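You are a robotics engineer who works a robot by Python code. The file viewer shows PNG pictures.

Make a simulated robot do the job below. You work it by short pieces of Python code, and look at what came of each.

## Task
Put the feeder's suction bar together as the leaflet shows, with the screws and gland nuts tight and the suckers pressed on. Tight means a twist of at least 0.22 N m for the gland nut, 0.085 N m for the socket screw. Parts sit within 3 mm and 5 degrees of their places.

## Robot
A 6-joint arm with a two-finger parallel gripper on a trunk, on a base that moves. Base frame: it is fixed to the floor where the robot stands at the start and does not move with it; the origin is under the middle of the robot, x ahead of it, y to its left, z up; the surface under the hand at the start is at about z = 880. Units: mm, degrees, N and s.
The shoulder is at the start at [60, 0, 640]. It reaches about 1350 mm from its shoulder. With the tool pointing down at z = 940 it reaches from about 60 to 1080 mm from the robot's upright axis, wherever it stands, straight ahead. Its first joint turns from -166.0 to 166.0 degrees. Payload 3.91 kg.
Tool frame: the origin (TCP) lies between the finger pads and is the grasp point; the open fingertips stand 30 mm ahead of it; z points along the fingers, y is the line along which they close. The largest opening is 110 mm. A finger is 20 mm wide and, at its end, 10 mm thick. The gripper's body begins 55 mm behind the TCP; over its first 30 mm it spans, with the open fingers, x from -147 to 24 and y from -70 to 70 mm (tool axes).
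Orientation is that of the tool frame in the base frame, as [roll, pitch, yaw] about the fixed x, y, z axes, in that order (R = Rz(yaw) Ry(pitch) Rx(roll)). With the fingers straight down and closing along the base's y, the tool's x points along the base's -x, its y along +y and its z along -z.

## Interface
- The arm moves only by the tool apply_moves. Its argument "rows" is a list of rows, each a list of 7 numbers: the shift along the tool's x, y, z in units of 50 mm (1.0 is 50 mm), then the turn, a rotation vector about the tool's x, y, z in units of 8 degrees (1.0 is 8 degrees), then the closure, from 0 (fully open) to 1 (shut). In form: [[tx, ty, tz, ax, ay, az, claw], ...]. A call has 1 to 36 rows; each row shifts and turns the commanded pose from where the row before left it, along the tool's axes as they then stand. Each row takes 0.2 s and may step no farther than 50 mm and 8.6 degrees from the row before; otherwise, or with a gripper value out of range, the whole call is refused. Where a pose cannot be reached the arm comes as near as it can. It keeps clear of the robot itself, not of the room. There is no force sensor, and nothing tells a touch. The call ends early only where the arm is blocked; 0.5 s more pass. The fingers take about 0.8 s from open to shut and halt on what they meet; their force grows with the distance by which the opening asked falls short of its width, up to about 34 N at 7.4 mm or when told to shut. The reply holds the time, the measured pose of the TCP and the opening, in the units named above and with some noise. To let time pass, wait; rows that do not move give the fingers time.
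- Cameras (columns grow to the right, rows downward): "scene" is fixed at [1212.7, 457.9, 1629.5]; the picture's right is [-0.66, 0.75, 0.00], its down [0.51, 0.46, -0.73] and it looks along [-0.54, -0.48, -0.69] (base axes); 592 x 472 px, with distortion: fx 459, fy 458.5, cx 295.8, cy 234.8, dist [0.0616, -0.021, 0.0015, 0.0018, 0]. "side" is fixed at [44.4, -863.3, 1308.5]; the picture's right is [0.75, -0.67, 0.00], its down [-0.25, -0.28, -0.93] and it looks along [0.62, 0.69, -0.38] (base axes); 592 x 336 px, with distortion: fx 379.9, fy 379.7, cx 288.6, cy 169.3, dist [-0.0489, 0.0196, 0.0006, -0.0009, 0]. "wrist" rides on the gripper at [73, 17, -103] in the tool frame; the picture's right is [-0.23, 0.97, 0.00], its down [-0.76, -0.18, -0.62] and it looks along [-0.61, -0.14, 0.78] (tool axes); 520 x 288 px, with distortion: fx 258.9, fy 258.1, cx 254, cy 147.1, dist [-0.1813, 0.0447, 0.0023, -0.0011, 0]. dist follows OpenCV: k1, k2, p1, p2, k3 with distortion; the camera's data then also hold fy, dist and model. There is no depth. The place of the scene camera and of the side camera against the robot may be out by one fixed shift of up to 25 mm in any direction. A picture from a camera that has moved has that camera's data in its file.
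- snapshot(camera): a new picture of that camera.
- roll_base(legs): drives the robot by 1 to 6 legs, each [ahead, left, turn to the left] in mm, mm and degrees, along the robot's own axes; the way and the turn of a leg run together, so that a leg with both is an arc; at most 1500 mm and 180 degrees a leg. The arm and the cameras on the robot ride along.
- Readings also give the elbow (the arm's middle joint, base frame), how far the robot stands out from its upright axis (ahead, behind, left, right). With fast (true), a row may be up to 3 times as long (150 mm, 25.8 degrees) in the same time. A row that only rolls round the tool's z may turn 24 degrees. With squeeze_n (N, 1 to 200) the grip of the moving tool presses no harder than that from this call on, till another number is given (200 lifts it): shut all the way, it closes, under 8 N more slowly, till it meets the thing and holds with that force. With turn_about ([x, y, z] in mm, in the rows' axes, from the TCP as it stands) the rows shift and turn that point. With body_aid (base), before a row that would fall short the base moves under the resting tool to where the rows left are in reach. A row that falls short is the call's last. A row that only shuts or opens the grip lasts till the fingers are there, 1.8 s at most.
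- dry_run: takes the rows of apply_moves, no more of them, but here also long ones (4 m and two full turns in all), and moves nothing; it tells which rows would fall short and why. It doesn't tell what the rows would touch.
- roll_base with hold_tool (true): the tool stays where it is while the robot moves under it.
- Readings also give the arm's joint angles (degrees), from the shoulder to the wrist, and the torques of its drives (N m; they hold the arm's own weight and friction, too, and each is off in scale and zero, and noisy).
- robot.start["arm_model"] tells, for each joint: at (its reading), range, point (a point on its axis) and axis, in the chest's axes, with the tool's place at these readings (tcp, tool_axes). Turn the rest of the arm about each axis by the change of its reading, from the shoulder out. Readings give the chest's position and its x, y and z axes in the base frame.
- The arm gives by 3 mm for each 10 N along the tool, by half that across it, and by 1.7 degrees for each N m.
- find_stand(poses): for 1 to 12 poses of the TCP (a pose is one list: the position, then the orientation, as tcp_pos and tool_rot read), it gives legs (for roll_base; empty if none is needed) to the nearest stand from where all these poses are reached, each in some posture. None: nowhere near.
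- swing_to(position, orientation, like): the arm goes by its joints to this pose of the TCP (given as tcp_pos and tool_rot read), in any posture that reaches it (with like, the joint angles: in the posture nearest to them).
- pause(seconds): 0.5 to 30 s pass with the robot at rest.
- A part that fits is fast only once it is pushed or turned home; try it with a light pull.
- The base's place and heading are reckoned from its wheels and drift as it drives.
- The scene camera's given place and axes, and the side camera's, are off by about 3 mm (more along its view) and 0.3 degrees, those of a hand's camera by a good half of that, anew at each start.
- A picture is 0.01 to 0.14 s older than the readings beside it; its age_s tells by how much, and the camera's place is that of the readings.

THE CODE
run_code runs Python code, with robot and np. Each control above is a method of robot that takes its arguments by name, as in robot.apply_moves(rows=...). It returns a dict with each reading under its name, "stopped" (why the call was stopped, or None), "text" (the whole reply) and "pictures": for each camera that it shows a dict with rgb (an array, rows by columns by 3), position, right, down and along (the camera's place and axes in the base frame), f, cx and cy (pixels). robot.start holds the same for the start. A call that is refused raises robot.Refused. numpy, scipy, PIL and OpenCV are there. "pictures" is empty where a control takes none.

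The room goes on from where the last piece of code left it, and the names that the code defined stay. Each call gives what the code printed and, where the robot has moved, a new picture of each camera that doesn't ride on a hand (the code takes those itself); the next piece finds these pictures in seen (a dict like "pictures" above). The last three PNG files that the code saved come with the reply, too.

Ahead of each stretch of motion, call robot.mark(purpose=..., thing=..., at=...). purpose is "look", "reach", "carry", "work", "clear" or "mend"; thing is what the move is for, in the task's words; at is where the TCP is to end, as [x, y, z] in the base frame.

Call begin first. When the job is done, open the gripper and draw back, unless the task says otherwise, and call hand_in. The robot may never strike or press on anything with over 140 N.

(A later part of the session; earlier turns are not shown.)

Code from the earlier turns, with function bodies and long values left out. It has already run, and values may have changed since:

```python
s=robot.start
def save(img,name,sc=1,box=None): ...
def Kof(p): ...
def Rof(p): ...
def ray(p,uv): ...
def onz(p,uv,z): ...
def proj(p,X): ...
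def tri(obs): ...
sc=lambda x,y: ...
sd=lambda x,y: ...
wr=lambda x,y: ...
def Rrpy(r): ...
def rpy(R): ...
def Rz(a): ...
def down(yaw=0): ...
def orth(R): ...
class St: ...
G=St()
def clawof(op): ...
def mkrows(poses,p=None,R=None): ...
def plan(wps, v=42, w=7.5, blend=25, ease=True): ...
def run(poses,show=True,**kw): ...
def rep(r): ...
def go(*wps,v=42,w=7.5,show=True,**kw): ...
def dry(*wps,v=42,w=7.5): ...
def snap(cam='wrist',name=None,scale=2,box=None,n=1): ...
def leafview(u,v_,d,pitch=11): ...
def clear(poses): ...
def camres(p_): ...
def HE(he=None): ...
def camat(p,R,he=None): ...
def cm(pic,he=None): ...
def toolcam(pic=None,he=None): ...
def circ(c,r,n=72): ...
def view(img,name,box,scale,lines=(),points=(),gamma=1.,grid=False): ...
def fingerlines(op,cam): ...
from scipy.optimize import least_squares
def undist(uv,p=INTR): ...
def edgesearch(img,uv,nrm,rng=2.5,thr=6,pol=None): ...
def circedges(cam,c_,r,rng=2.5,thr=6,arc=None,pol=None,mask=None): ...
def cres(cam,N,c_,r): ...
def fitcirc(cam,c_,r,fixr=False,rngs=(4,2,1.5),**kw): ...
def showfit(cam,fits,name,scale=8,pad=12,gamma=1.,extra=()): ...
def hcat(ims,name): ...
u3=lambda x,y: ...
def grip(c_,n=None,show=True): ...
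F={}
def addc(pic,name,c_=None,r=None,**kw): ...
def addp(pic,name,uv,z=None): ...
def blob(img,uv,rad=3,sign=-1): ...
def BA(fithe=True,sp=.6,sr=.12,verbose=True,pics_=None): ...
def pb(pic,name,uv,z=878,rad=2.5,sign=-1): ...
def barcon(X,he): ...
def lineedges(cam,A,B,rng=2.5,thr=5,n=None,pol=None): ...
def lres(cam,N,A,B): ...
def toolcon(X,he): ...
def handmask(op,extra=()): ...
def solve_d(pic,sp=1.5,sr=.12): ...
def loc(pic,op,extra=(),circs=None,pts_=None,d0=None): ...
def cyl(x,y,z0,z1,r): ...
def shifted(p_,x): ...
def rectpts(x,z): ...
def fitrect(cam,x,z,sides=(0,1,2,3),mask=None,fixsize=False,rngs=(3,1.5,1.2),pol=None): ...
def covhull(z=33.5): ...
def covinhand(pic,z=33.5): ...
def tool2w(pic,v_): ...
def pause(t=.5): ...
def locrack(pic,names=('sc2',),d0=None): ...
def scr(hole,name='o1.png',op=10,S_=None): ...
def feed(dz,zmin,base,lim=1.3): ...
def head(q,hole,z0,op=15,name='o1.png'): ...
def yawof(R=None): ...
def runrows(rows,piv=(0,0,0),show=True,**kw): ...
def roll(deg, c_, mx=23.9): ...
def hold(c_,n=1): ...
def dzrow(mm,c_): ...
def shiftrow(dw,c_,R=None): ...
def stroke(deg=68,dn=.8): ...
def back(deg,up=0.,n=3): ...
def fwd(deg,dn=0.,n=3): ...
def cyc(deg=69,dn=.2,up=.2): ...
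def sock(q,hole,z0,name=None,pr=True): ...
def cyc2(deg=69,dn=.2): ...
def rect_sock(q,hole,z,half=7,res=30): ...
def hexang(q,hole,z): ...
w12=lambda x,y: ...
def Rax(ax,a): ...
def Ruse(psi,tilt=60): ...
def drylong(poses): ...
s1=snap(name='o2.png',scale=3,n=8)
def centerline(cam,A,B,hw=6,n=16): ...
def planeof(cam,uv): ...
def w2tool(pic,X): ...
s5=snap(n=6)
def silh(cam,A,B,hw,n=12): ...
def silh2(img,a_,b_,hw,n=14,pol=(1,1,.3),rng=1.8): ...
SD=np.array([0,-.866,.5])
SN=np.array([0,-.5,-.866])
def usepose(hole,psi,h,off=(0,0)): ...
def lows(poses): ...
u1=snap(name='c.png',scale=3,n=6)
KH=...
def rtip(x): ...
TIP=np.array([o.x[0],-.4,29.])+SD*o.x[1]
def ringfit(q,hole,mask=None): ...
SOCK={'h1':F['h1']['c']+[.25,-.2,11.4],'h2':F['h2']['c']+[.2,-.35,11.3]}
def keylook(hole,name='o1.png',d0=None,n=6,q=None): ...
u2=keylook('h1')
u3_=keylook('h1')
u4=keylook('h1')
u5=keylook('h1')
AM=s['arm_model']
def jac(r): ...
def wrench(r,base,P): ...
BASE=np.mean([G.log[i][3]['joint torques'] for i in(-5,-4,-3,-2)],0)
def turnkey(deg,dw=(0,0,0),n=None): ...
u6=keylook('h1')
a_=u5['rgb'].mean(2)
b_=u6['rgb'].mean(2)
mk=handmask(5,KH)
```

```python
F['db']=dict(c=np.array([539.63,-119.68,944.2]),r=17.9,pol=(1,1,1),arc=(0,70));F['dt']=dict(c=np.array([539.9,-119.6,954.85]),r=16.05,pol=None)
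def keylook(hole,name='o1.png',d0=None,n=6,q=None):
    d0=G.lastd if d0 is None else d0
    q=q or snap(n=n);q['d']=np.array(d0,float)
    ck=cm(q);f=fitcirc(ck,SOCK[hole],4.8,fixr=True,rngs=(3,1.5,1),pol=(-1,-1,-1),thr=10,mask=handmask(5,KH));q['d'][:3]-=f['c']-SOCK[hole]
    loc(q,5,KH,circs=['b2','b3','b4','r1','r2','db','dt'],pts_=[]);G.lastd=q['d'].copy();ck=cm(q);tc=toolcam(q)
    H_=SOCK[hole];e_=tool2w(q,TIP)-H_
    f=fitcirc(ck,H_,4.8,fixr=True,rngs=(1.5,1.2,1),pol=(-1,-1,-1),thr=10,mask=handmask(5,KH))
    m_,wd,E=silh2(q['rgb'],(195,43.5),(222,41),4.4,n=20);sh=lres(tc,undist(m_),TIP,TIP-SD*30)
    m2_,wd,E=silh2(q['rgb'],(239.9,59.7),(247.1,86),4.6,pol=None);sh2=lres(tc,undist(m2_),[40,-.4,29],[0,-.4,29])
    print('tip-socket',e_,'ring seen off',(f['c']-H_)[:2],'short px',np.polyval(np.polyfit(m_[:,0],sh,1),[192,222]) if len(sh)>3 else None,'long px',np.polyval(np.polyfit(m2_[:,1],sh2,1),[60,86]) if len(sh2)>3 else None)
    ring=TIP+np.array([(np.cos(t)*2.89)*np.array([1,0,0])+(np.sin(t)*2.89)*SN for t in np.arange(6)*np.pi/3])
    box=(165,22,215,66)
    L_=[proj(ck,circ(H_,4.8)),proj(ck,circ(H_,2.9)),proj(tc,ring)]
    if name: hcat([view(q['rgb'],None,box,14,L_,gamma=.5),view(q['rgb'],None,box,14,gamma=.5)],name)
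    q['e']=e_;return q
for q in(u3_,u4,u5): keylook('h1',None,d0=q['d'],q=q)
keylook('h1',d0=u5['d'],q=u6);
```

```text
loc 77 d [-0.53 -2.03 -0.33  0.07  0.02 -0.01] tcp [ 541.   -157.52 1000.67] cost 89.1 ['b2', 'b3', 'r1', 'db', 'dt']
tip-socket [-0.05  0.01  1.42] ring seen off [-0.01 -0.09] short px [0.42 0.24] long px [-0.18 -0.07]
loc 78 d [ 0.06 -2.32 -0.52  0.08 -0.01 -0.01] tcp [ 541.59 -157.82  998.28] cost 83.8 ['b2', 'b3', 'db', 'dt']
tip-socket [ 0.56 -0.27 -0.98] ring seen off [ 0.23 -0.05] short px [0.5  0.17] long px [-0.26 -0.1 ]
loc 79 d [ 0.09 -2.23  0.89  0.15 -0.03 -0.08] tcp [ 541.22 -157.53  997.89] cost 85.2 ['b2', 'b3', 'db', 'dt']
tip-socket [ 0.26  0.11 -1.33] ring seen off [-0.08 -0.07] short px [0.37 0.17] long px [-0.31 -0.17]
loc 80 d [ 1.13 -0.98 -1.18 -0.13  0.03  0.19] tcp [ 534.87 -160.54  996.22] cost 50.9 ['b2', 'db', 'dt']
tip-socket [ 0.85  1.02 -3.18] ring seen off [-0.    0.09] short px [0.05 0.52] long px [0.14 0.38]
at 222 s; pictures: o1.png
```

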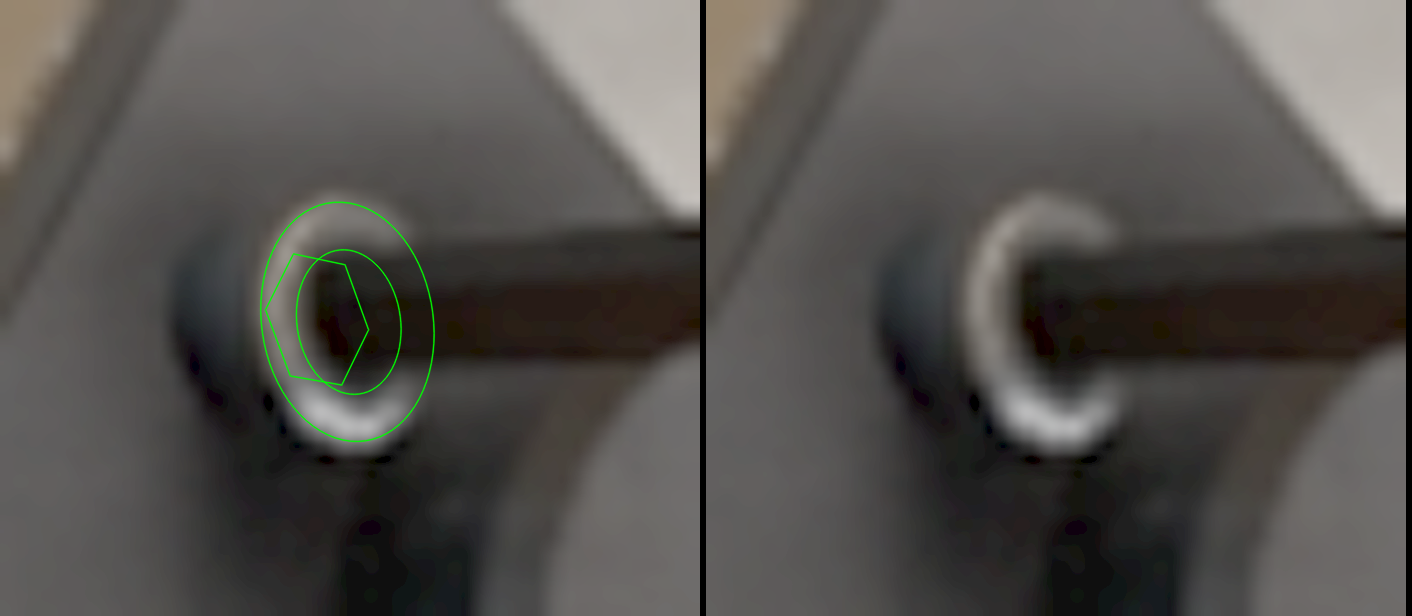

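```python
def frames(r):
    q=np.array(r['joint angles'])-np.array(AM['at']);R=np.eye(3);t=np.zeros(3);out=[]
    for i in range(7):
        a_=np.array(AM['axis'][i]);p_=np.array(AM['point'][i])
        if not a_.any(): continue
        aw=R@a_;pw=R@p_+t;Q=Rax(aw,q[i]);R=Q@R;t=Q@(t-pw)+pw;out.append((aw,pw/1000,R.copy()))
    return out
def regress(r):
    fr=frames(r);g_=np.array([0,0,-9.81]);Y=np.zeros((6,24))
    for i,(a_,p_,_) in enumerate(fr):
        for k in range(max(i,1),6):
            Y[i,4*k]=-a_@np.cross(fr[k][1]-p_,g_)
            for j in range(3): Y[i,4*k+1+j]=-a_@np.cross(fr[k][2][:,j],g_)
    return Y
def freeidx():
    return [i for i,(p_,R_,c_,r) in enumerate(G.log) if (r['opening']>12 and r['t'] not in(21.4,26.9,171.1,188.6)) or r['t'] in(43.5,44.4,92.0,92.9,214.8,219.3,220.1,220.7,221.3) and True]
def fitgrav(idx):
    Y=np.array([regress(G.log[i][3]) for i in idx]);T_=np.array([np.array(G.log[i][3]['joint torques'])[[0,1,3,4,5,6]] for i in idx]);sg=np.array([.45,.5,.3,.06,.06,.04])
    f=lambda x:np.r_[(((Y@x[:24])*(1+x[24:30])+x[30:36]-T_)/sg).ravel(),x[:24]/3,x[24:30]/.06,x[30:36]/1.]
    o=least_squares(f,np.zeros(36),loss='soft_l1');G.gx=o.x;print('resid',np.median(np.abs(o.fun[:T_.size].reshape(-1,6)),0)*1.48*sg,'scale',o.x[24:30],'off',o.x[30:36],len(idx))
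fitgrav([i for i in freeidx() if G.log[i][3]['t'] not in(20.8,35.0,35.5)])
def wr2(r,P,tz=True):
    x=G.gx;dt=-(np.array(r['joint torques'])[[0,1,3,4,5,6]]-((regress(r)@x[:24])*(1+x[24:30])+x[30:36]))/(1+x[24:30])
    J,tcp=jac(r);P=np.array(P)+(tcp-np.array(r['tcp_pos']))
    A=np.array([np.r_[np.cross(a_,(P-p_)/1000),a_[2]] for a_,p_ in J]);W=1/np.array([.45,.5,.3,.07,.07,.04])
    if not tz: A=A[:,:3]
    return np.linalg.lstsq(A*W[:,None],dt*W,rcond=None)[0]
for p_,R_,c_,r in G.log[-7:]: print(r['t'],wr2(r,p_+R_@TIP))
print('screw 2 strokes')
for p_,R_,c_,r in G.log:
    if 130<r['t']<169 and r['opening']<10: print(r['t'],wr2(r,p_+R_@np.array([7,-.8,29])))
```

```text
resid [0.48 0.52 0.32 0.08 0.07 0.04] scale [-0.    0.01  0.   -0.   -0.    0.  ] off [-0.5   0.    0.01 -0.34  0.38 -0.01] 54
214.8 [-0.36 -0.33 -0.24  0.06]
219.3 [ 0.61  0.48 -0.15  0.09]
220.1 [ 0.12 -0.13 -0.03 -0.01]
220.7 [-0.41 -0.44  0.31 -0.06]
221.3 [0.1  0.26 0.02 0.03]
221.6 [ 1.39 -1.68  4.96  0.03]
222.4 [ 4.97 -0.56  2.24  0.04]
screw 2 strokes
132.0 [-7.69 -2.28 -3.61 -0.04]
140.7 [-5.03 -3.98 -0.32  0.02]
147.4 [-4.65 -0.06 -0.25 -0.06]
150.2 [-1.96 -1.5   3.02 -0.07]
152.8 [-8.81 -0.1  -0.83 -0.15]
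155.8 [-1.92 -2.57  0.36 -0.14]
158.4 [ 1.27 -3.63  0.64  0.01]
161.4 [-2.21 -2.43  0.3   0.03]
164.8 [-0.55  3.6   0.16 -0.03]
166.7 [ 0.38  2.2   1.44 -0.02]
167.3 [ -1.32  -0.01 -10.48   0.08]
168.1 [  0.7    1.23 -18.93   0.09]
at 222 s; pictures: none, as the robot has not moved
```

```python
def turnkey(deg,dw=(0,0,0),n=None):
    n=n or max(int(np.ceil(abs(deg)/4)),1);P=G.p+G.R@TIP;poses=[]
    for i in range(1,n+1):
        R_=Rz(-deg*i/n)@G.R;poses.append((P+np.array(dw)*min(1,2*i/n)-R_@TIP,R_,1))
    r=run(poses);w_=wr2(r,G.p+G.R@TIP);print('psi %.1f'%np.degrees(np.arctan2(G.R[1,2],G.R[0,2])),'F,Tz',w_);return w_
turnkey(0,(.8,-.1,-1.0))
u7=keylook('h1')
```

```text
t 222.9 tcp [533.3, -158.5, 998.2] err [-1.24  1.16  1.8 ] rot err [0.23, -0.39, 0.1] open 4.2 q [39.4, -9.2, 0.0, 117.9, 60.1, 86.2, -19.7] tq [0.71, -11.82, 1.04, -17.78, -0.18, 0.86, -0.06]
psi 57.0 F,Tz [3.77 0.36 3.19 0.32]
loc 81 d [ 0.33 -1.2  -0.55  0.    0.1   0.05] tcp [ 534.87 -160.86  995.86] cost 47.8 ['b2', 'db', 'dt']
tip-socket [ 0.89  0.86 -3.42] ring seen off [-0.44 -0.05] short px [-0.14  0.47] long px [-0.09  0.27]
at 223 s; pictures: scene, side, o1.png
```

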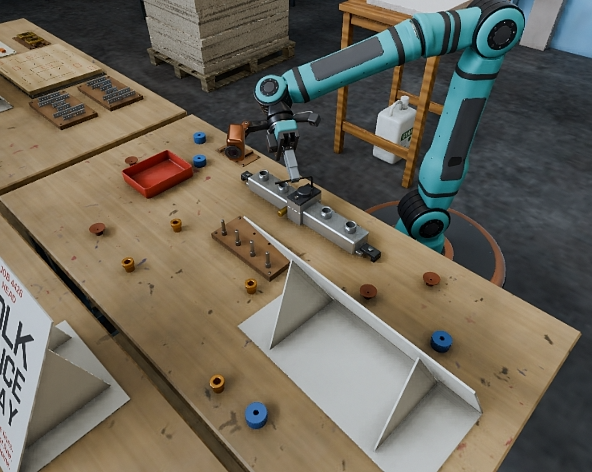

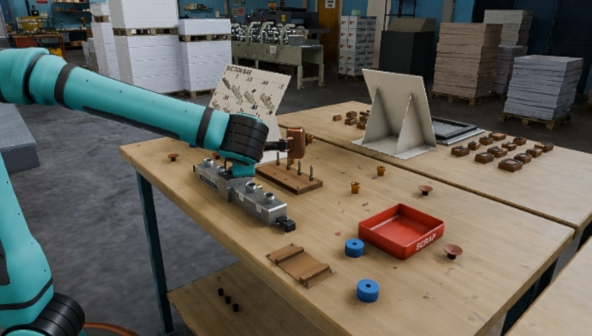

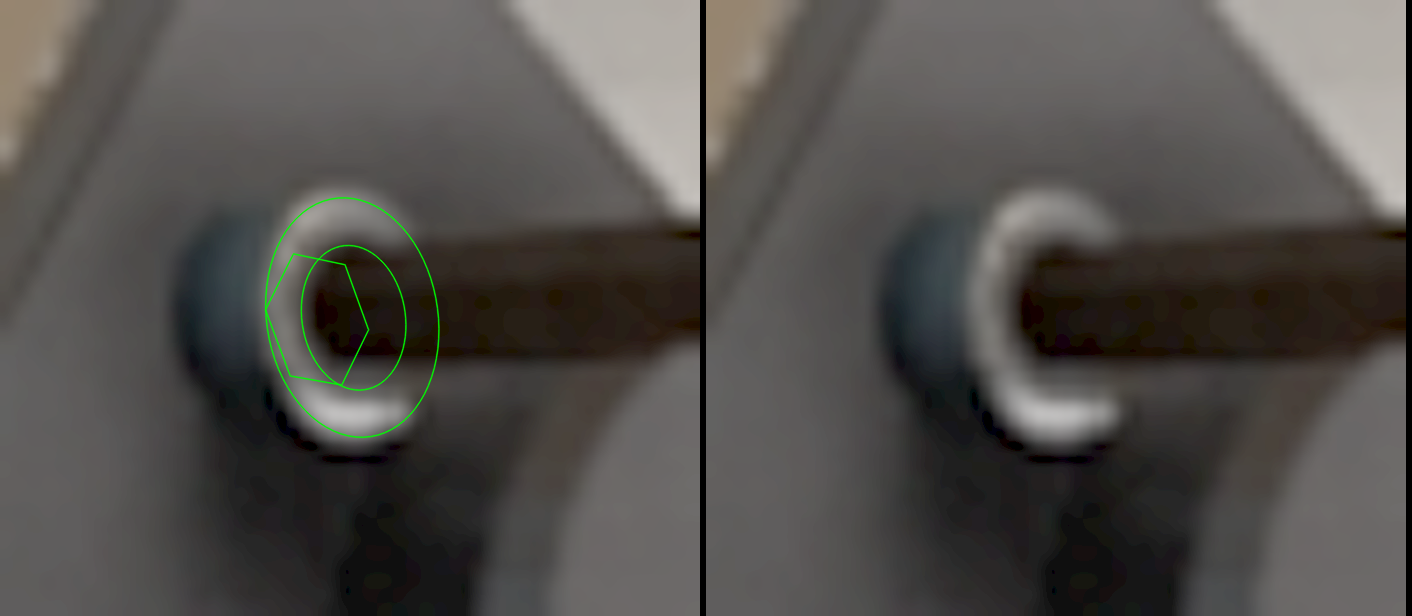

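```python
def avgw(n=3,P=None):
    P=G.p+G.R@TIP if P is None else P
    W_=[wr2(G.r,P)]
    for i in range(n): r=robot.pause(seconds=.5);G.r=r;W_.append(wr2(r,P));print(r['joint torques'],W_[-1])
    print('mean',np.mean(W_,0));return np.mean(W_,0)
avgw(3);
```

```text
[0.39, -12.39, 0.89, -17.6, 0.08, 0.63, -0.13] [ 2.05 -0.32  3.52  0.26]
[0.01, -12.25, 0.71, -17.69, 0.04, 0.87, -0.15] [ 2.47 -0.67  3.31  0.15]
[0.29, -12.14, 0.74, -18.1, -0.07, 0.97, -0.11] [3.45 0.14 2.7  0.19]
mean [ 2.93 -0.12  3.18  0.23]
at 224 s; pictures: scene, side
```

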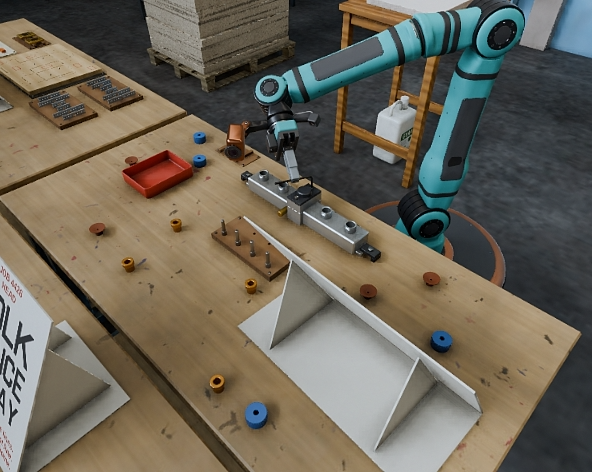

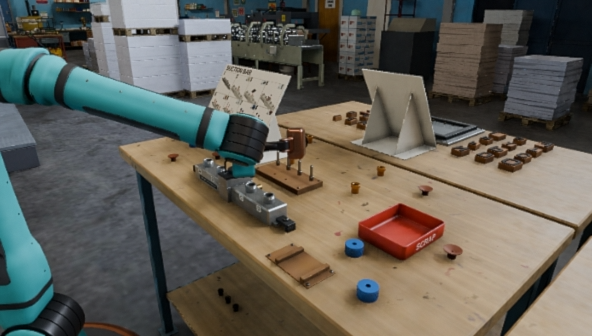

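```python
turnkey(6,(0,0,0),n=3)
u8=keylook('h1');avgw(2)
a_=u5['rgb'].mean(2);b_=u8['rgb'].mean(2)
view(np.dstack([a_,b_,b_]).clip(0,255).astype(np.uint8),'o2.png',(165,20,275,120),8,gamma=.5);
```

```text
t 225.4 tcp [530.4, -159.3, 997.4] err [0.49 2.29 1.  ] rot err [0.2, -0.55, 0.5] open 4.2 q [40.0, -11.1, 0.0, 119.7, 61.5, 82.0, -17.4] tq [1.43, -10.56, 0.82, -18.41, -0.06, 1.14, -0.04]
psi 51.0 F,Tz [5.07 0.85 1.4  0.27]
loc 82 d [ 1.36 -0.88 -1.02 -0.12  0.04  0.18] tcp [ 531.27 -162.47  995.38] cost 37.9 ['b2', 'db', 'dt']
tip-socket [ 1.87  1.04 -4.02] ring seen off [-0.14  0.12] short px [-1.24  0.81] long px [-0.02 -0.14]
[1.12, -11.34, 1.07, -18.34, 0.01, 1.11, -0.04] [4.78 0.53 1.37 0.28]
[0.89, -11.35, 0.28, -18.9, 0.03, 1.23, -0.01] [5.24 0.76 0.63 0.27]
mean [5.03 0.71 1.13 0.27]
at 226 s; pictures: scene, side, o1.png, o2.png
```

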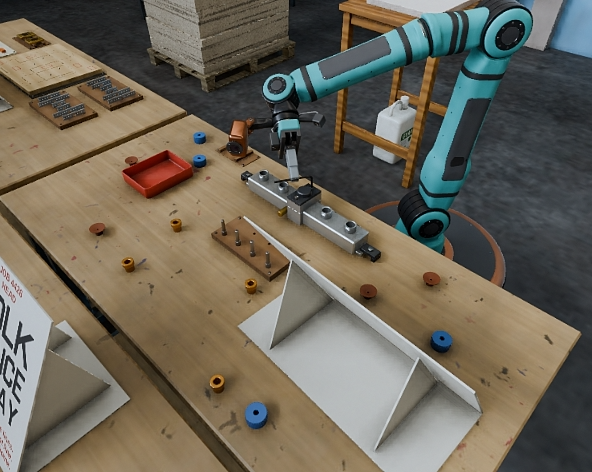

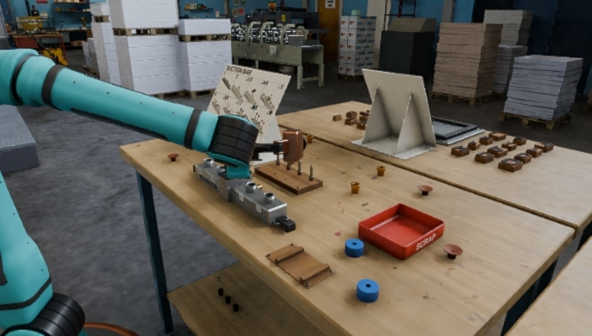

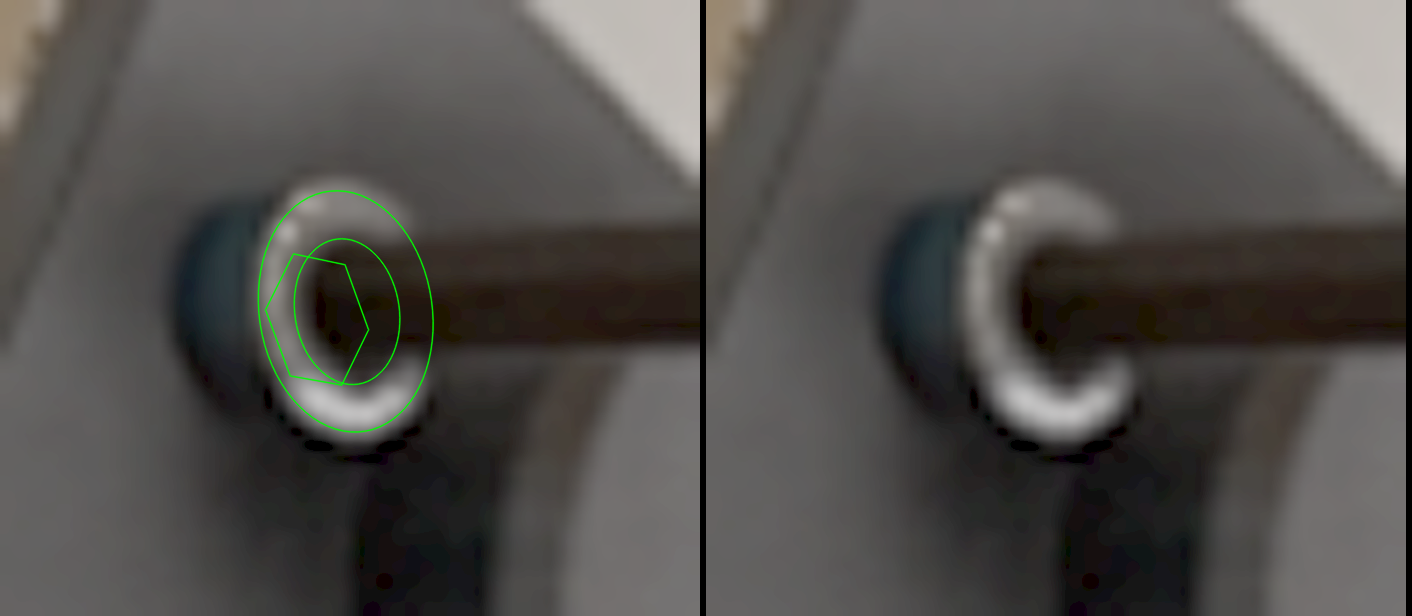

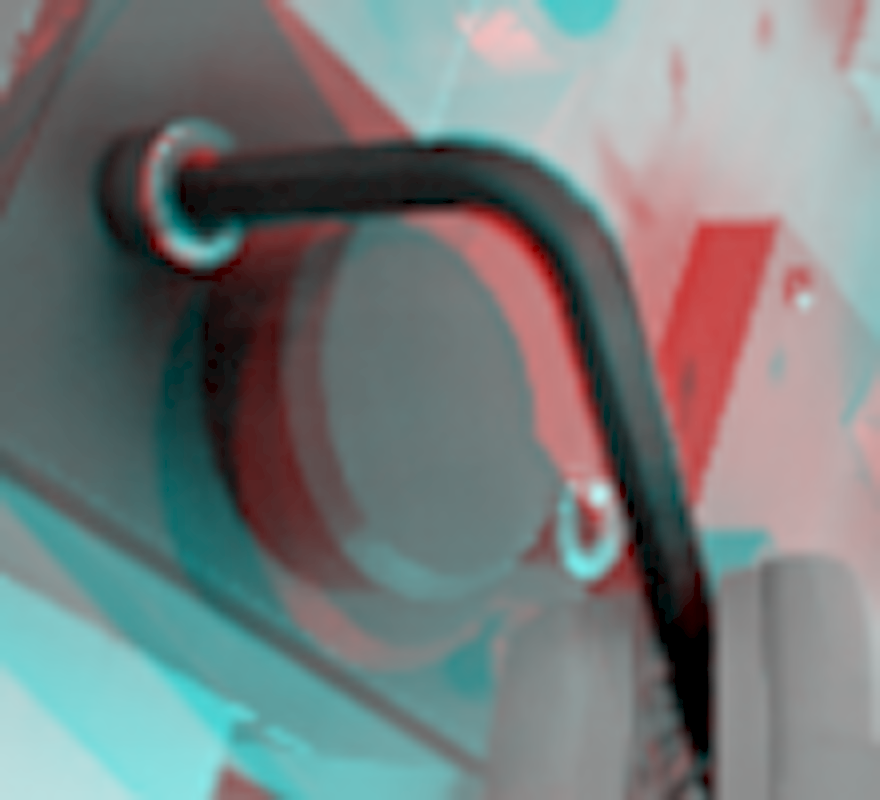

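```python
w_=turnkey(-2,(.3,0,0),n=1)
if abs(w_[3])<.17 and np.abs(w_[:2]).max()<4:
    w_=turnkey(0,(0,0,3))
    if w_[2]>-3.5: turnkey(0,(0,0,6))
u9=keylook('h1')
```

```text
t 226.9 tcp [531.0, -160.6, 997.8] err [-0.78  0.4   1.4 ] rot err [0.04, -0.28, -0.6] open 4.2 q [39.8, -10.7, 0.0, 119.2, 60.9, 82.7, -17.6] tq [-0.44, -12.65, 1.51, -19.41, 0.32, 1.1, -0.17]
psi 53.0 F,Tz [ 2.88  0.31  0.46 -0.02]
t 227.6 tcp [529.7, -160.6, 1002.2] err [-2.08  0.4   2.8 ] rot err [0.12, 0.16, 0.0] open 4.2 q [39.8, -10.6, 0.0, 118.8, 60.6, 83.5, -17.3] tq [-0.65, -11.31, 0.49, -20.64, 0.94, 0.7, -0.22]
psi 53.0 F,Tz [-0.3   0.36 -0.42 -0.13]
t 228.2 tcp [529.9, -160.3, 1005.6] err [-1.88  0.7   0.2 ] rot err [0.12, 0.16, 0.0] open 4.2 q [39.8, -10.7, 0.0, 118.3, 60.5, 83.8, -16.7] tq [-0.37, -11.43, 0.54, -20.62, 1.0, 0.82, -0.11]
psi 53.0 F,Tz [ 0.49 -0.   -0.87  0.02]
loc 83 d [-0.85 -1.57 -1.03  0.06  0.09  0.03] tcp [ 530.93 -162.57 1004.37] cost 89.9 ['b2', 'r1', 'r2', 'db', 'dt']
tip-socket [0.03 0.54 5.13] ring seen off [-0.14 -0.03] short px [-1.91  0.66] long px [-0.38 -0.14]
at 228 s; pictures: scene, side, o1.png
```

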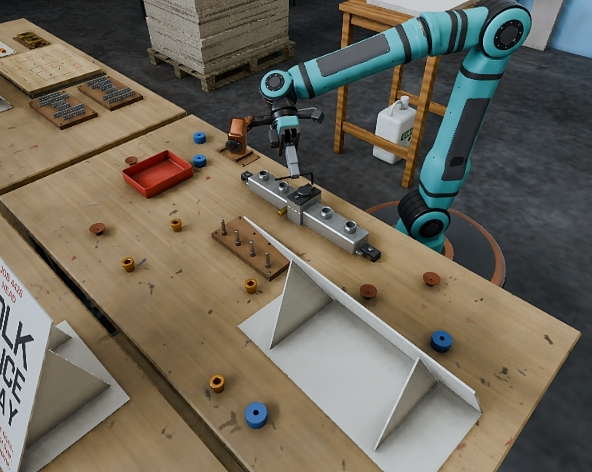

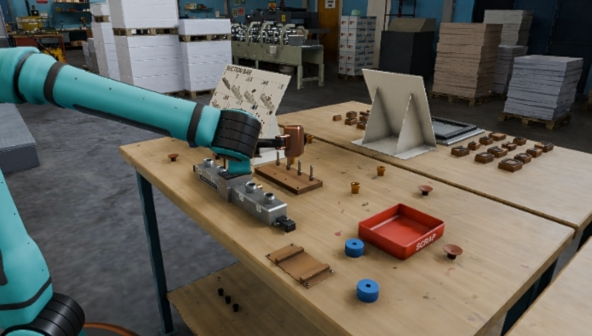

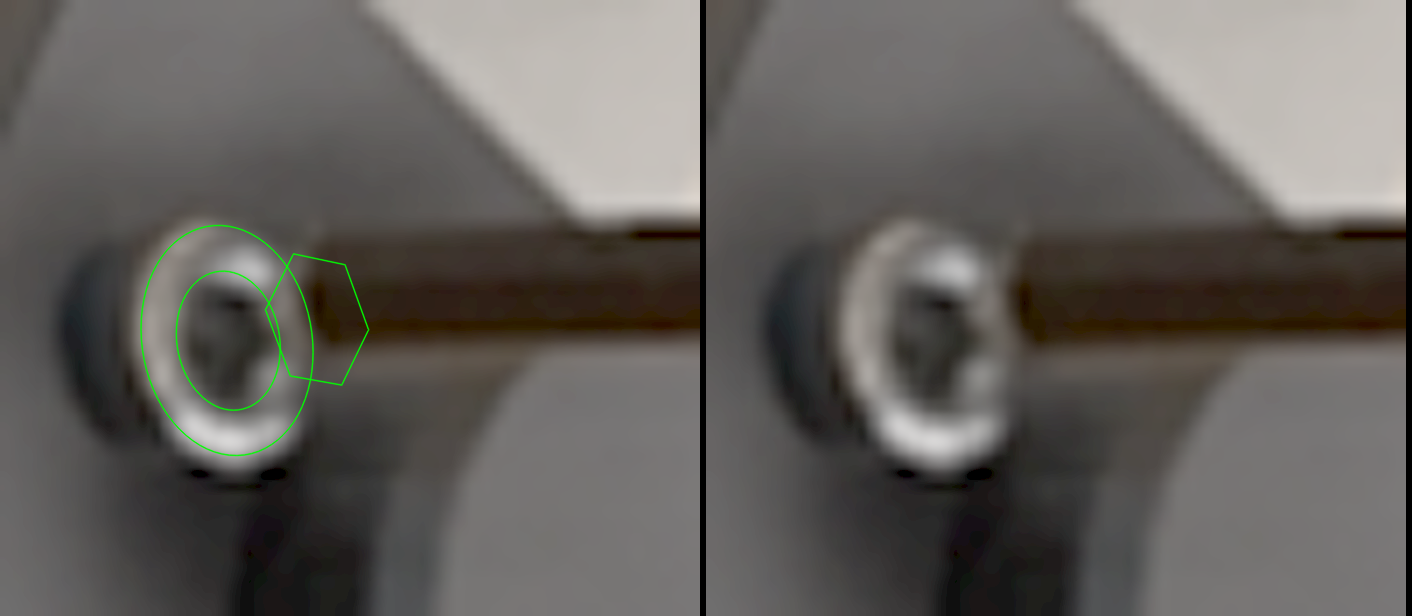

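```python
def keymodel(x,Rb=10.,Ls=33.87):
    th,rho,dx,dz,ph,dy=x;sd_=np.array([0,-np.cos(np.radians(rho)),np.sin(np.radians(rho))]);ex_=np.array([1.,0,0]);c0=ex_*40.93
    P=[ex_*t for t in np.linspace(13,40.93-Rb,14)]+[c0-ex_*Rb+sd_*Rb+Rb*(ex_*np.sin(t)-sd_*np.cos(t)) for t in np.linspace(0,np.pi/2,12)[1:-1]]+[c0+sd_*t for t in np.linspace(Rb,Ls,18)]
    Q=Rax([0,1,0],th)@Rz(ph);o=np.array([dx,-.4+dy,29+dz]);return np.array(P)@Q.T+o,Q@sd_,Q@ex_,Q@np.cross(sd_,ex_)*np.sign(np.cross(sd_,ex_)@SN)
def keyfit(q,x0,Rb=10.,fitR=False,name=None,nskip=4,sig=(10,4,3,3,.3,.15),tipuv=None):
    tc=toolcam(q);x=np.array(x0,float)
    for it in range(3):
        P=keymodel(x,Rb)[0];uv=proj(tc,P);tg=np.gradient(uv,axis=0);tg/=np.linalg.norm(tg,axis=1)[:,None];nr=np.c_[tg[:,1],-tg[:,0]]
        e1,o1=edgesearch(q['rgb'],uv+nr*4.5,nr,2.5 if it==0 else 1.5,3,(1,1,1));e2,o2=edgesearch(q['rgb'],uv-nr*4.5,-nr,2.5 if it==0 else 1.5,3,(1,1,1));ok=o1&o2;ok[-nskip:]=False
        wd=np.linalg.norm(e1-e2,axis=1);ok&=(wd>7.6)&(wd<10.8);M=((e1+e2)/2)[ok]
        def res(y):
            Pm,sd_,ex_,sn=keymodel(y[:6],y[6] if fitR else Rb);u=proj(tc,Pm);r_=((u[ok]-M)*nr[ok]).sum(1)/.3
            t_=[] if tipuv is None else [(proj(tc,Pm[-1]+sn*2.4)[0]-tipuv)/.4]
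            return np.r_[r_,t_,(y[:6]-[0,30,0,0,0,0])/sig]
        o=least_squares(res,np.r_[x,[Rb] if fitR else []],loss='soft_l1');x=o.x[:6];Rb=o.x[6] if fitR else Rb
    Pm,sd_,ex_,sn=keymodel(x,Rb);print(q['id'],'x',x,'Rb %.1f'%Rb,'sd',np.sqrt(np.diag(np.linalg.inv(o.jac.T@o.jac)))[:4],'tip',Pm[-1],'n',ok.sum(),'rms %.2f'%(.3*o.fun[:ok.sum()].std()))
    im=view(q['rgb'],name,(172,25,262,100),8,[],[e1[ok],e2[ok],proj(tc,Pm)],gamma=.5);return x,Rb,im
x5,Rb,im0=keyfit(s5,[0,30,0,0,0,0],10,True,tipuv=184.47)
x3,_,im1=keyfit(u3_,x5,Rb);x9,_,im2=keyfit(u9,[3,32,0,0,0,0],Rb);hcat([im1,im2],'o1.png')
for q in(u2,u3_,u9): print(q['rgb'][{id(u9):42}.get(id(q),45),180:192].mean(1).round())
```

```text
74 x [-0.03 29.55 -0.08  0.58 -0.03  0.01] Rb 8.5 sd [0.83 0.71 0.26 1.35] tip [ 40.82 -29.88  46.3 ] n 38 rms 0.07
77 x [-0.78 30.28 -0.26 -0.01  0.11 -0.01] Rb 8.5 sd [1.13 2.74 0.35 1.35] tip [ 40.49 -29.58  46.62] n 38 rms 0.09
83 x [ 3.63 33.35 -0.24  1.06  0.12 -0.01] Rb 8.5 sd [1.61 2.85 0.45 1.41] tip [ 41.85 -28.62  46.05] n 34 rms 0.19
[77. 52. 38. 31. 15.  3.  1.  1.  2.  2.  2.  2.]
[92. 66. 50. 43. 31.  9.  1.  1.  2.  3.  2.  2.]
[29. 41. 60. 81. 59. 46. 18.  4.  6.  6.  7.  6.]
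at 228 s; pictures: o1.png
```

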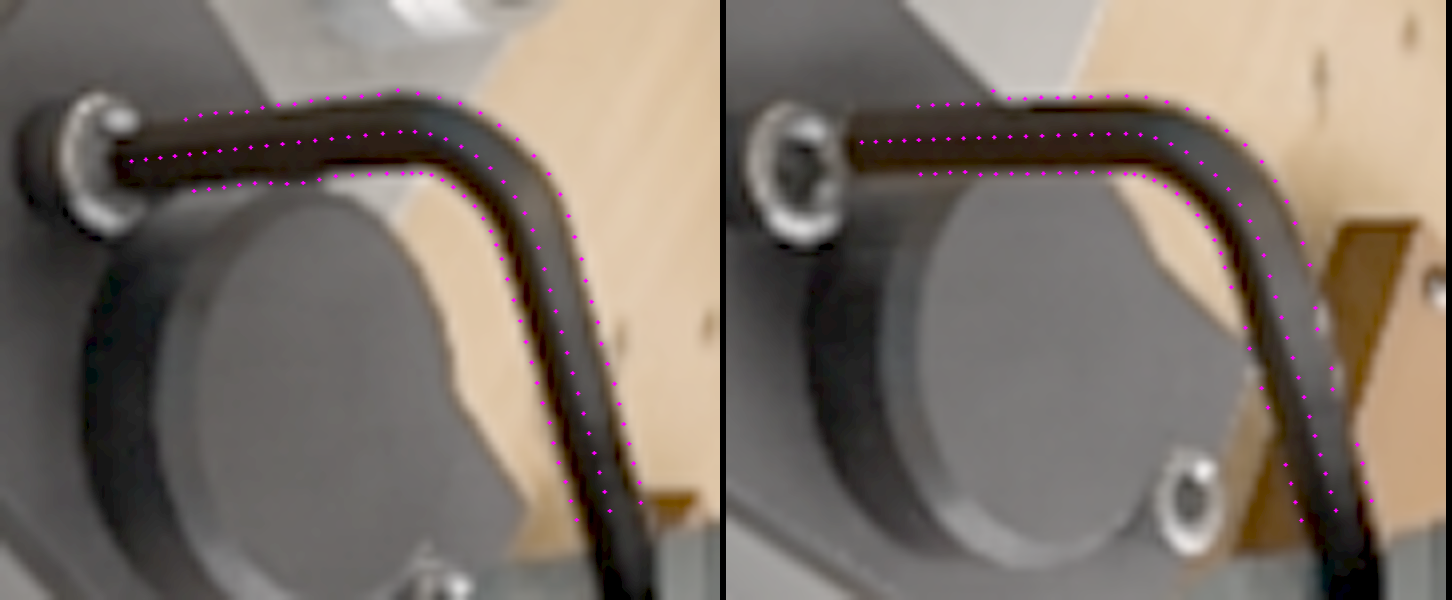

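```python
x9,_,im2=keyfit(u9,[3,32,0,0,0,0],Rb,tipuv=186.1,sig=(10,3,3,1.5,.3,.15))
def setkey(x):
    global TIP,SD,SN,KEX,KQ,KX,KH
    Pm,SD,KEX,SN=keymodel(x,Rb);TIP=Pm[-1];KX=np.array(x)
    s0=np.array([0,-.866,.5]);s0/=np.linalg.norm(s0);e0=np.array([1.,0,0])
    KQ=np.array([KEX,SD,np.cross(KEX,SD)]).T@np.array([e0,s0,np.cross(e0,s0)])
    KH=[KH[0],np.vstack([circ([0,0,0],3.3,8)[:,[0,2,1]]+TIP,circ([0,0,0],3.3,8)[:,[0,2,1]]+TIP-SD*33])]
setkey(x9);print(TIP,SD)
def usepose(hole,psi,h):
    R_=Ruse(psi)@KQ.T;return SOCK[hole]+[0,0,h]-R_@TIP,R_
pu,Ru=usepose('h2',81,4.5);pu=pu-[0,-1.8,-.6]
pl=plan([(G.p+[0,0,9],),(pu+[0,0,9],Ru),(pu,)],v=25);print(lows(pl));drylong(pl)
```

```text
83 x [ 3.31 33.94 -0.23  0.64  0.14  0.01] Rb 8.5 sd [0.61 0.58 0.22 1.16] tip [ 41.79 -28.38  46.16] n 33 rms 0.18
[ 41.79 -28.38  46.16] [ 0.03 -0.83  0.56]
[(963, 241), (964, 228), (964, 214), (964, 198), (963, 184), (954, 182)]
every row is in reach {'stopped': None, 'every row is in reach': ''}
at 228 s; pictures: scene, side
```

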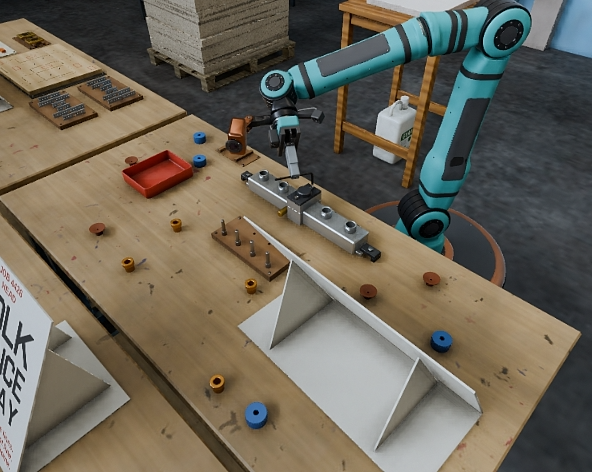

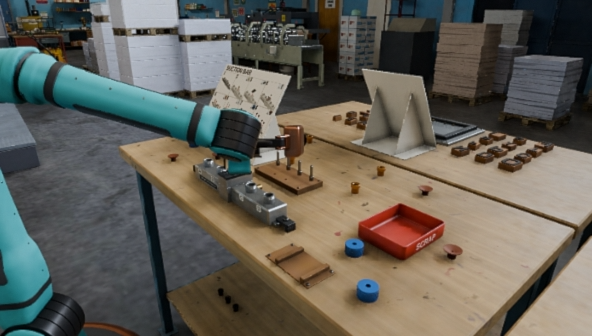

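```python
robot.mark(purpose='work',thing='socket screw',at=(pu-[0,0,7]).tolist())
run(pl)
v1=snap(name='c.png',scale=3,n=6);keylook('h2',q=v1,d0=[-.3,-1.8,-.6,0,0,0]);
```

```text
t 229.9 tcp [599.6, -148.0, 1008.2] err [-2.1   1.53  1.89] rot err [0.24, 0.22, -0.03] open 4.2 q [32.1, 0.4, 0.0, 105.9, 52.3, 96.0, -26.4] tq [-0.87, -22.86, 0.92, -19.93, 0.73, 0.78, -0.09]
loc 84 d [-1.06 -1.05 -0.52 -0.01  0.08 -0.09] tcp [ 600.64 -150.58 1005.78] cost 73.3 ['b2', 'r2', 'db', 'dt']
tip-socket [-1.09  0.8   4.62] ring seen off [-0.14  0.03] short px [0.3  0.04] long px [0.14 0.01]
at 230 s; pictures: scene, side, c.png, o1.png
```

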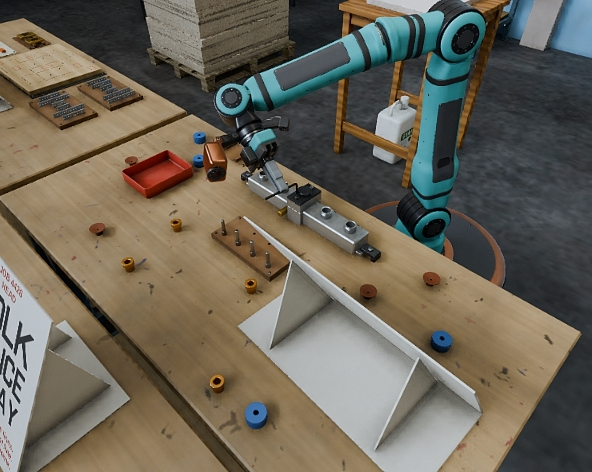

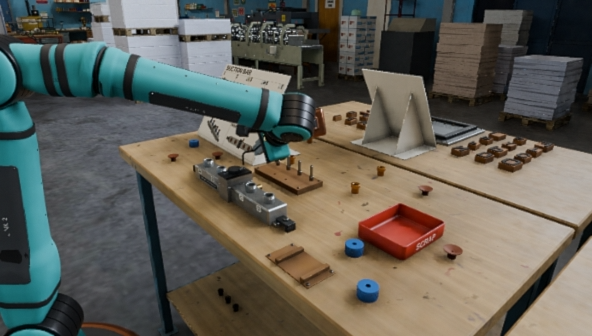

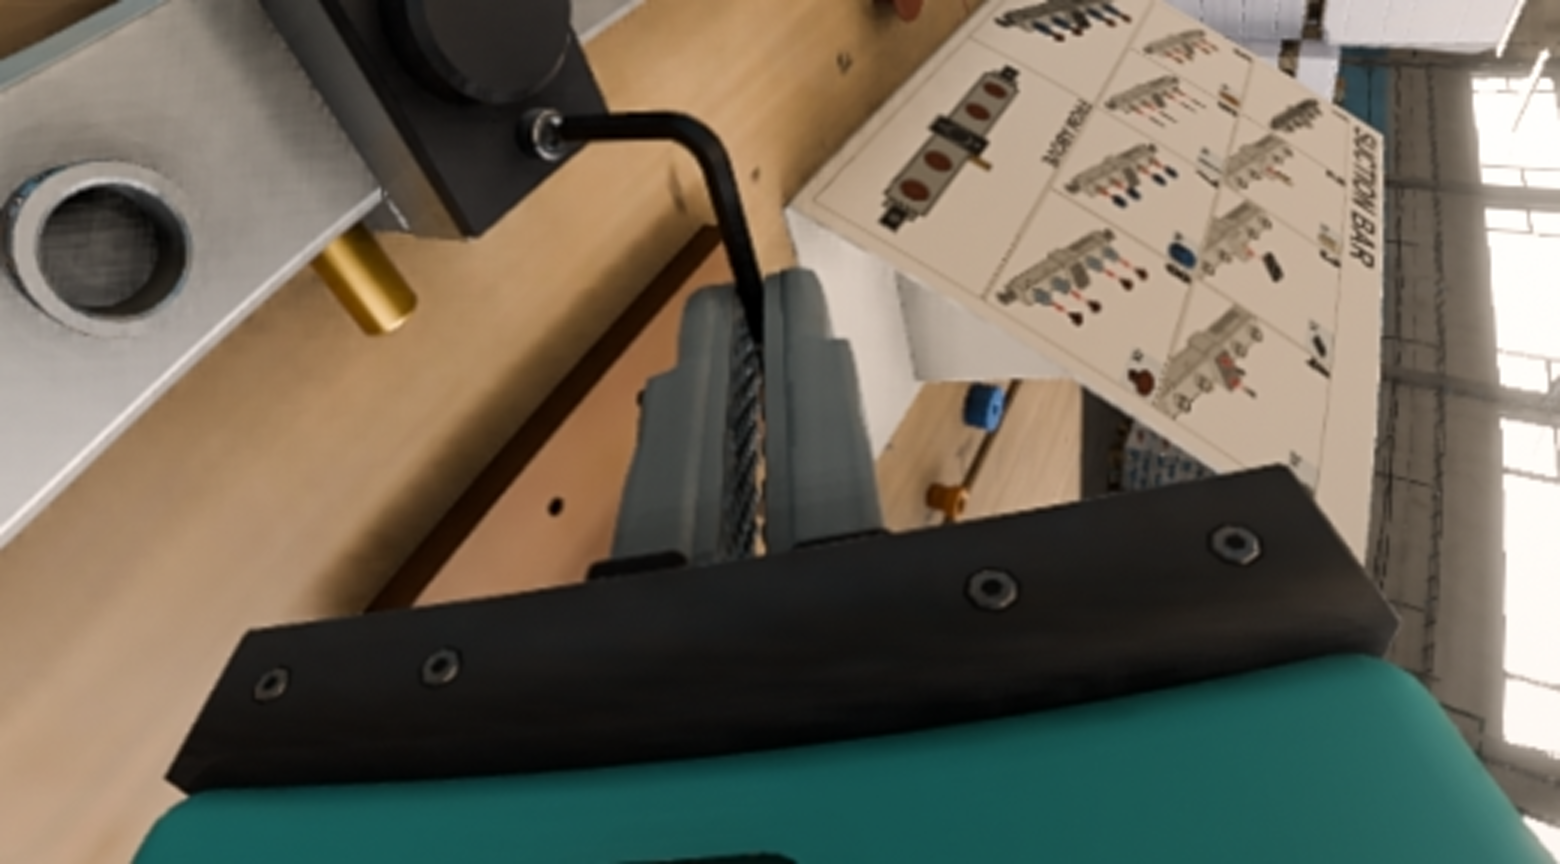

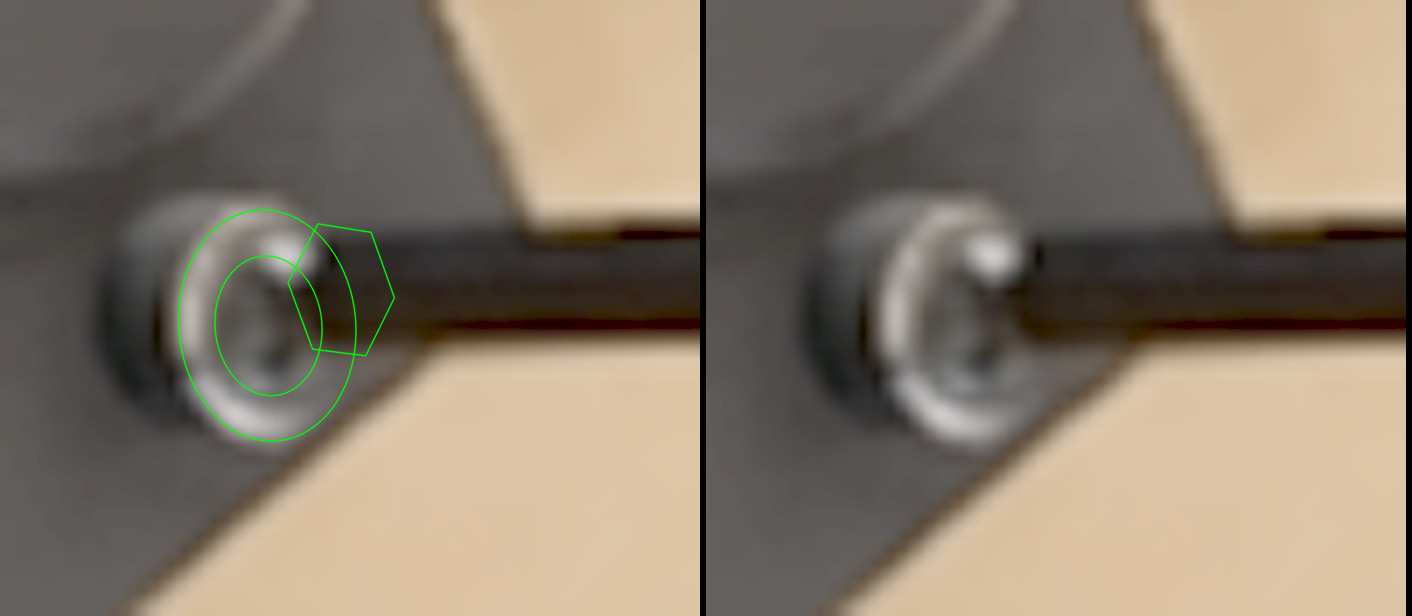

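```python
turnkey(0,(.85,-.7,-3.6))
v2=keylook('h2')
```

```text
t 230.4 tcp [600.5, -149.1, 1003.6] err [-2.05  1.13  0.89] rot err [0.24, 0.22, -0.03] open 4.2 q [32.2, 0.6, 0.0, 106.0, 52.2, 95.8, -26.7] tq [-0.01, -23.15, 0.76, -19.41, 0.74, 0.84, -0.17]
psi 77.0 F,Tz [ 0.33 -0.2   0.67 -0.01]
loc 85 d [-0.26 -1.57 -0.96  0.01  0.1  -0.18] tcp [ 602.29 -151.8  1001.75] cost 66.1 ['b2', 'r2', 'dt']
tip-socket [ 0.59 -0.36  0.61] ring seen off [-0.03 -0.04] short px [0.42 0.01] long px [ 0.12 -0.07]
at 230 s; pictures: scene, side, o1.png
```

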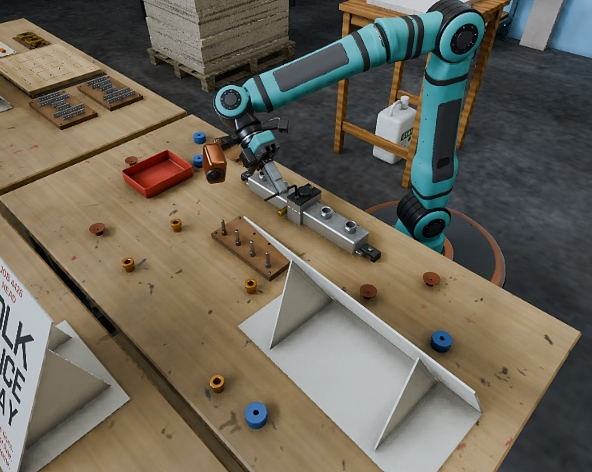

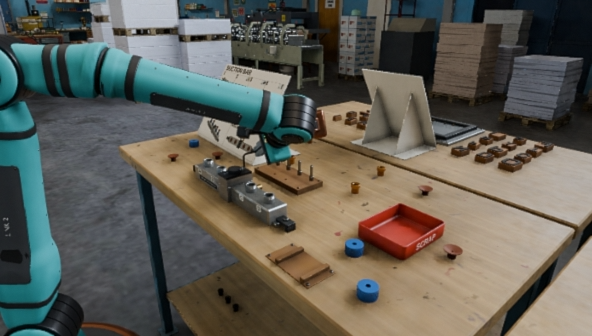

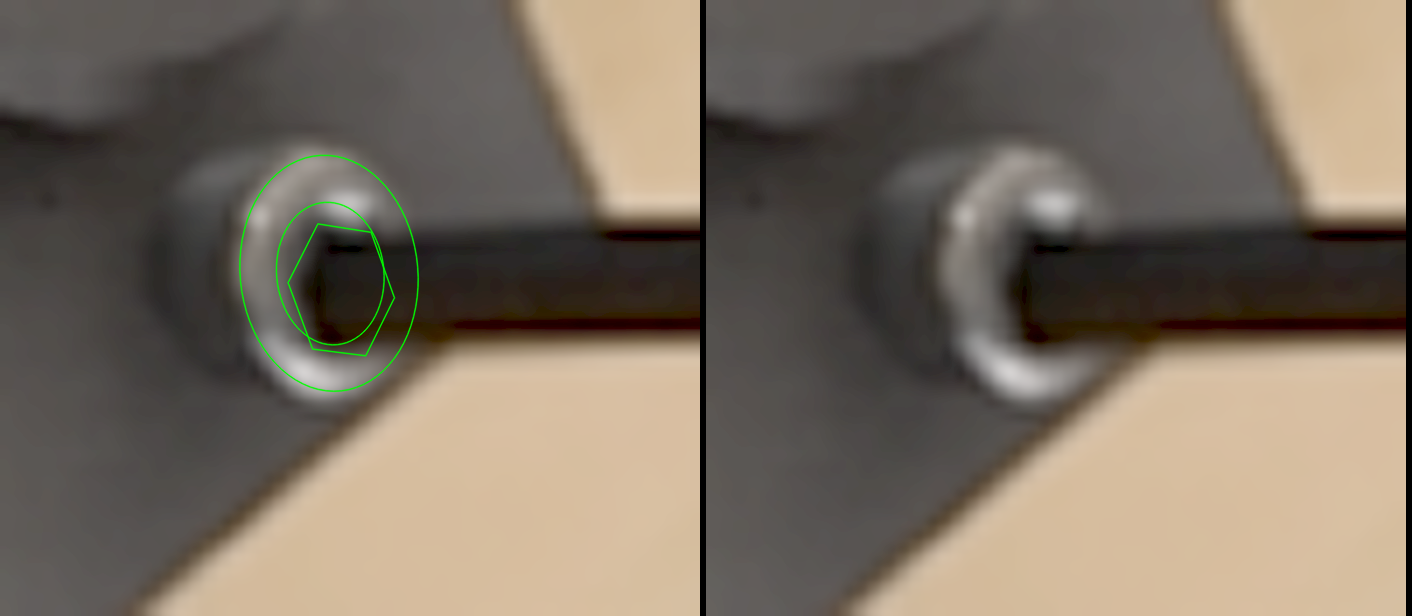

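```python
turnkey(0,(-.45,.3,-2.4))
v3=keylook('h2')
```

```text
t 231.0 tcp [599.0, -147.9, 1002.1] err [-3.1   2.03  1.79] rot err [0.22, 0.12, -0.23] open 4.2 q [32.1, 0.6, 0.0, 106.3, 52.2, 95.6, -26.9] tq [-0.71, -23.72, 0.36, -19.72, 0.79, 0.84, -0.19]
psi 77.0 F,Tz [ 0.03 -0.33  0.38 -0.06]
loc 86 d [-0.16 -1.18 -0.88 -0.04  0.11 -0.07] tcp [ 601.94 -151.11  999.43] cost 54.1 ['b2', 'dt']
tip-socket [ 0.18  0.23 -1.73] ring seen off [-0.21 -0.04] short px [ 0.86 -0.1 ] long px [ 0.2  -0.19]
at 231 s; pictures: scene, side, o1.png
```

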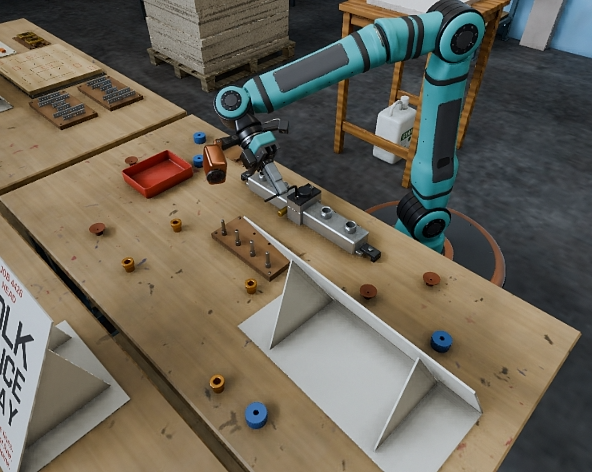

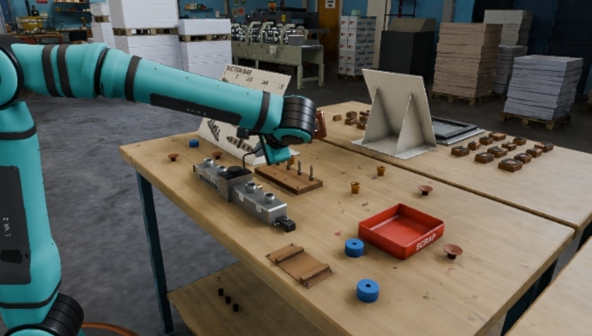

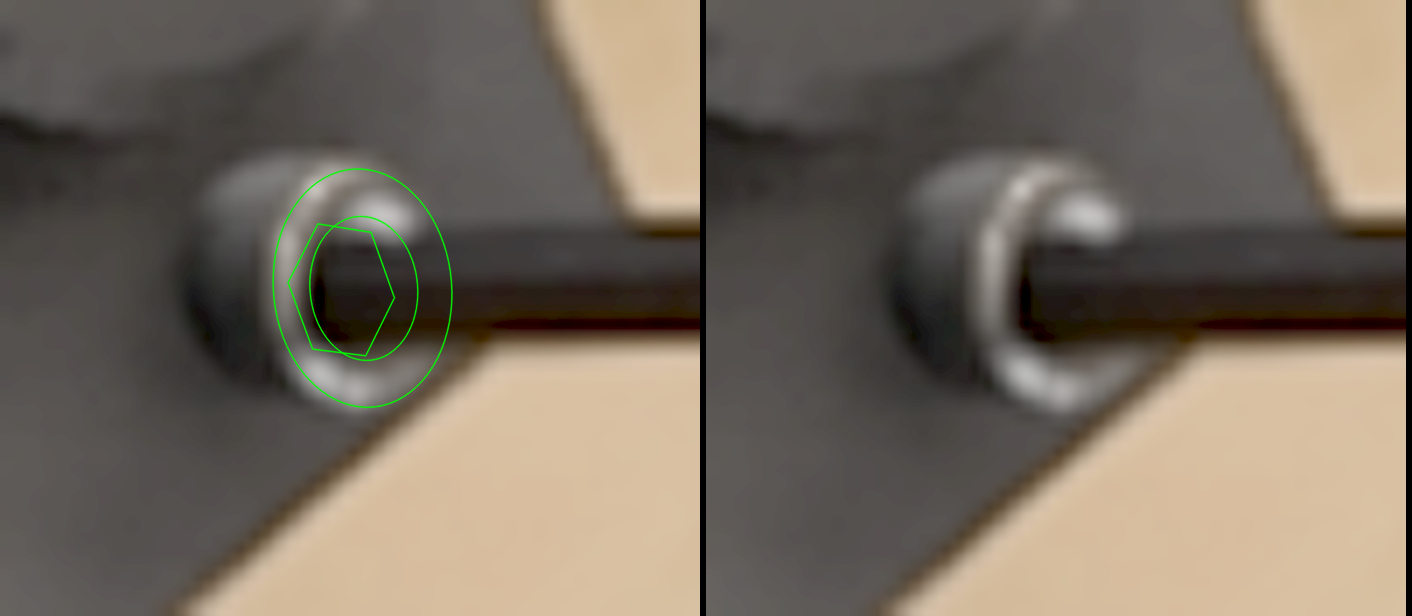

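```python
w_=turnkey(0,(-.2,-.1,-1.3))
if w_[2]<2: w_=turnkey(0,(0,0,-1.0))
v4=keylook('h2')
```

```text
t 231.7 tcp [599.2, -149.2, 1001.0] err [-2.7   0.83  1.99] rot err [0.34, 0.2, 0.08] open 4.2 q [32.2, 0.7, 0.0, 106.3, 52.2, 95.9, -27.1] tq [-0.18, -21.03, 0.77, -18.39, -0.02, 0.41, -0.28]
psi 77.0 F,Tz [0.4  0.9  4.14 0.  ]
loc 87 d [-0.6  -1.3  -0.2  -0.07  0.11 -0.02] tcp [ 601.3  -151.33  998.81] cost 43.9 ['b2', 'dt']
tip-socket [-0.49 -0.05 -2.37] ring seen off [-0.29 -0.4 ] short px [ 0.38 -0.01] long px [-0.05 -0.37]
at 232 s; pictures: scene, side, o1.png
```

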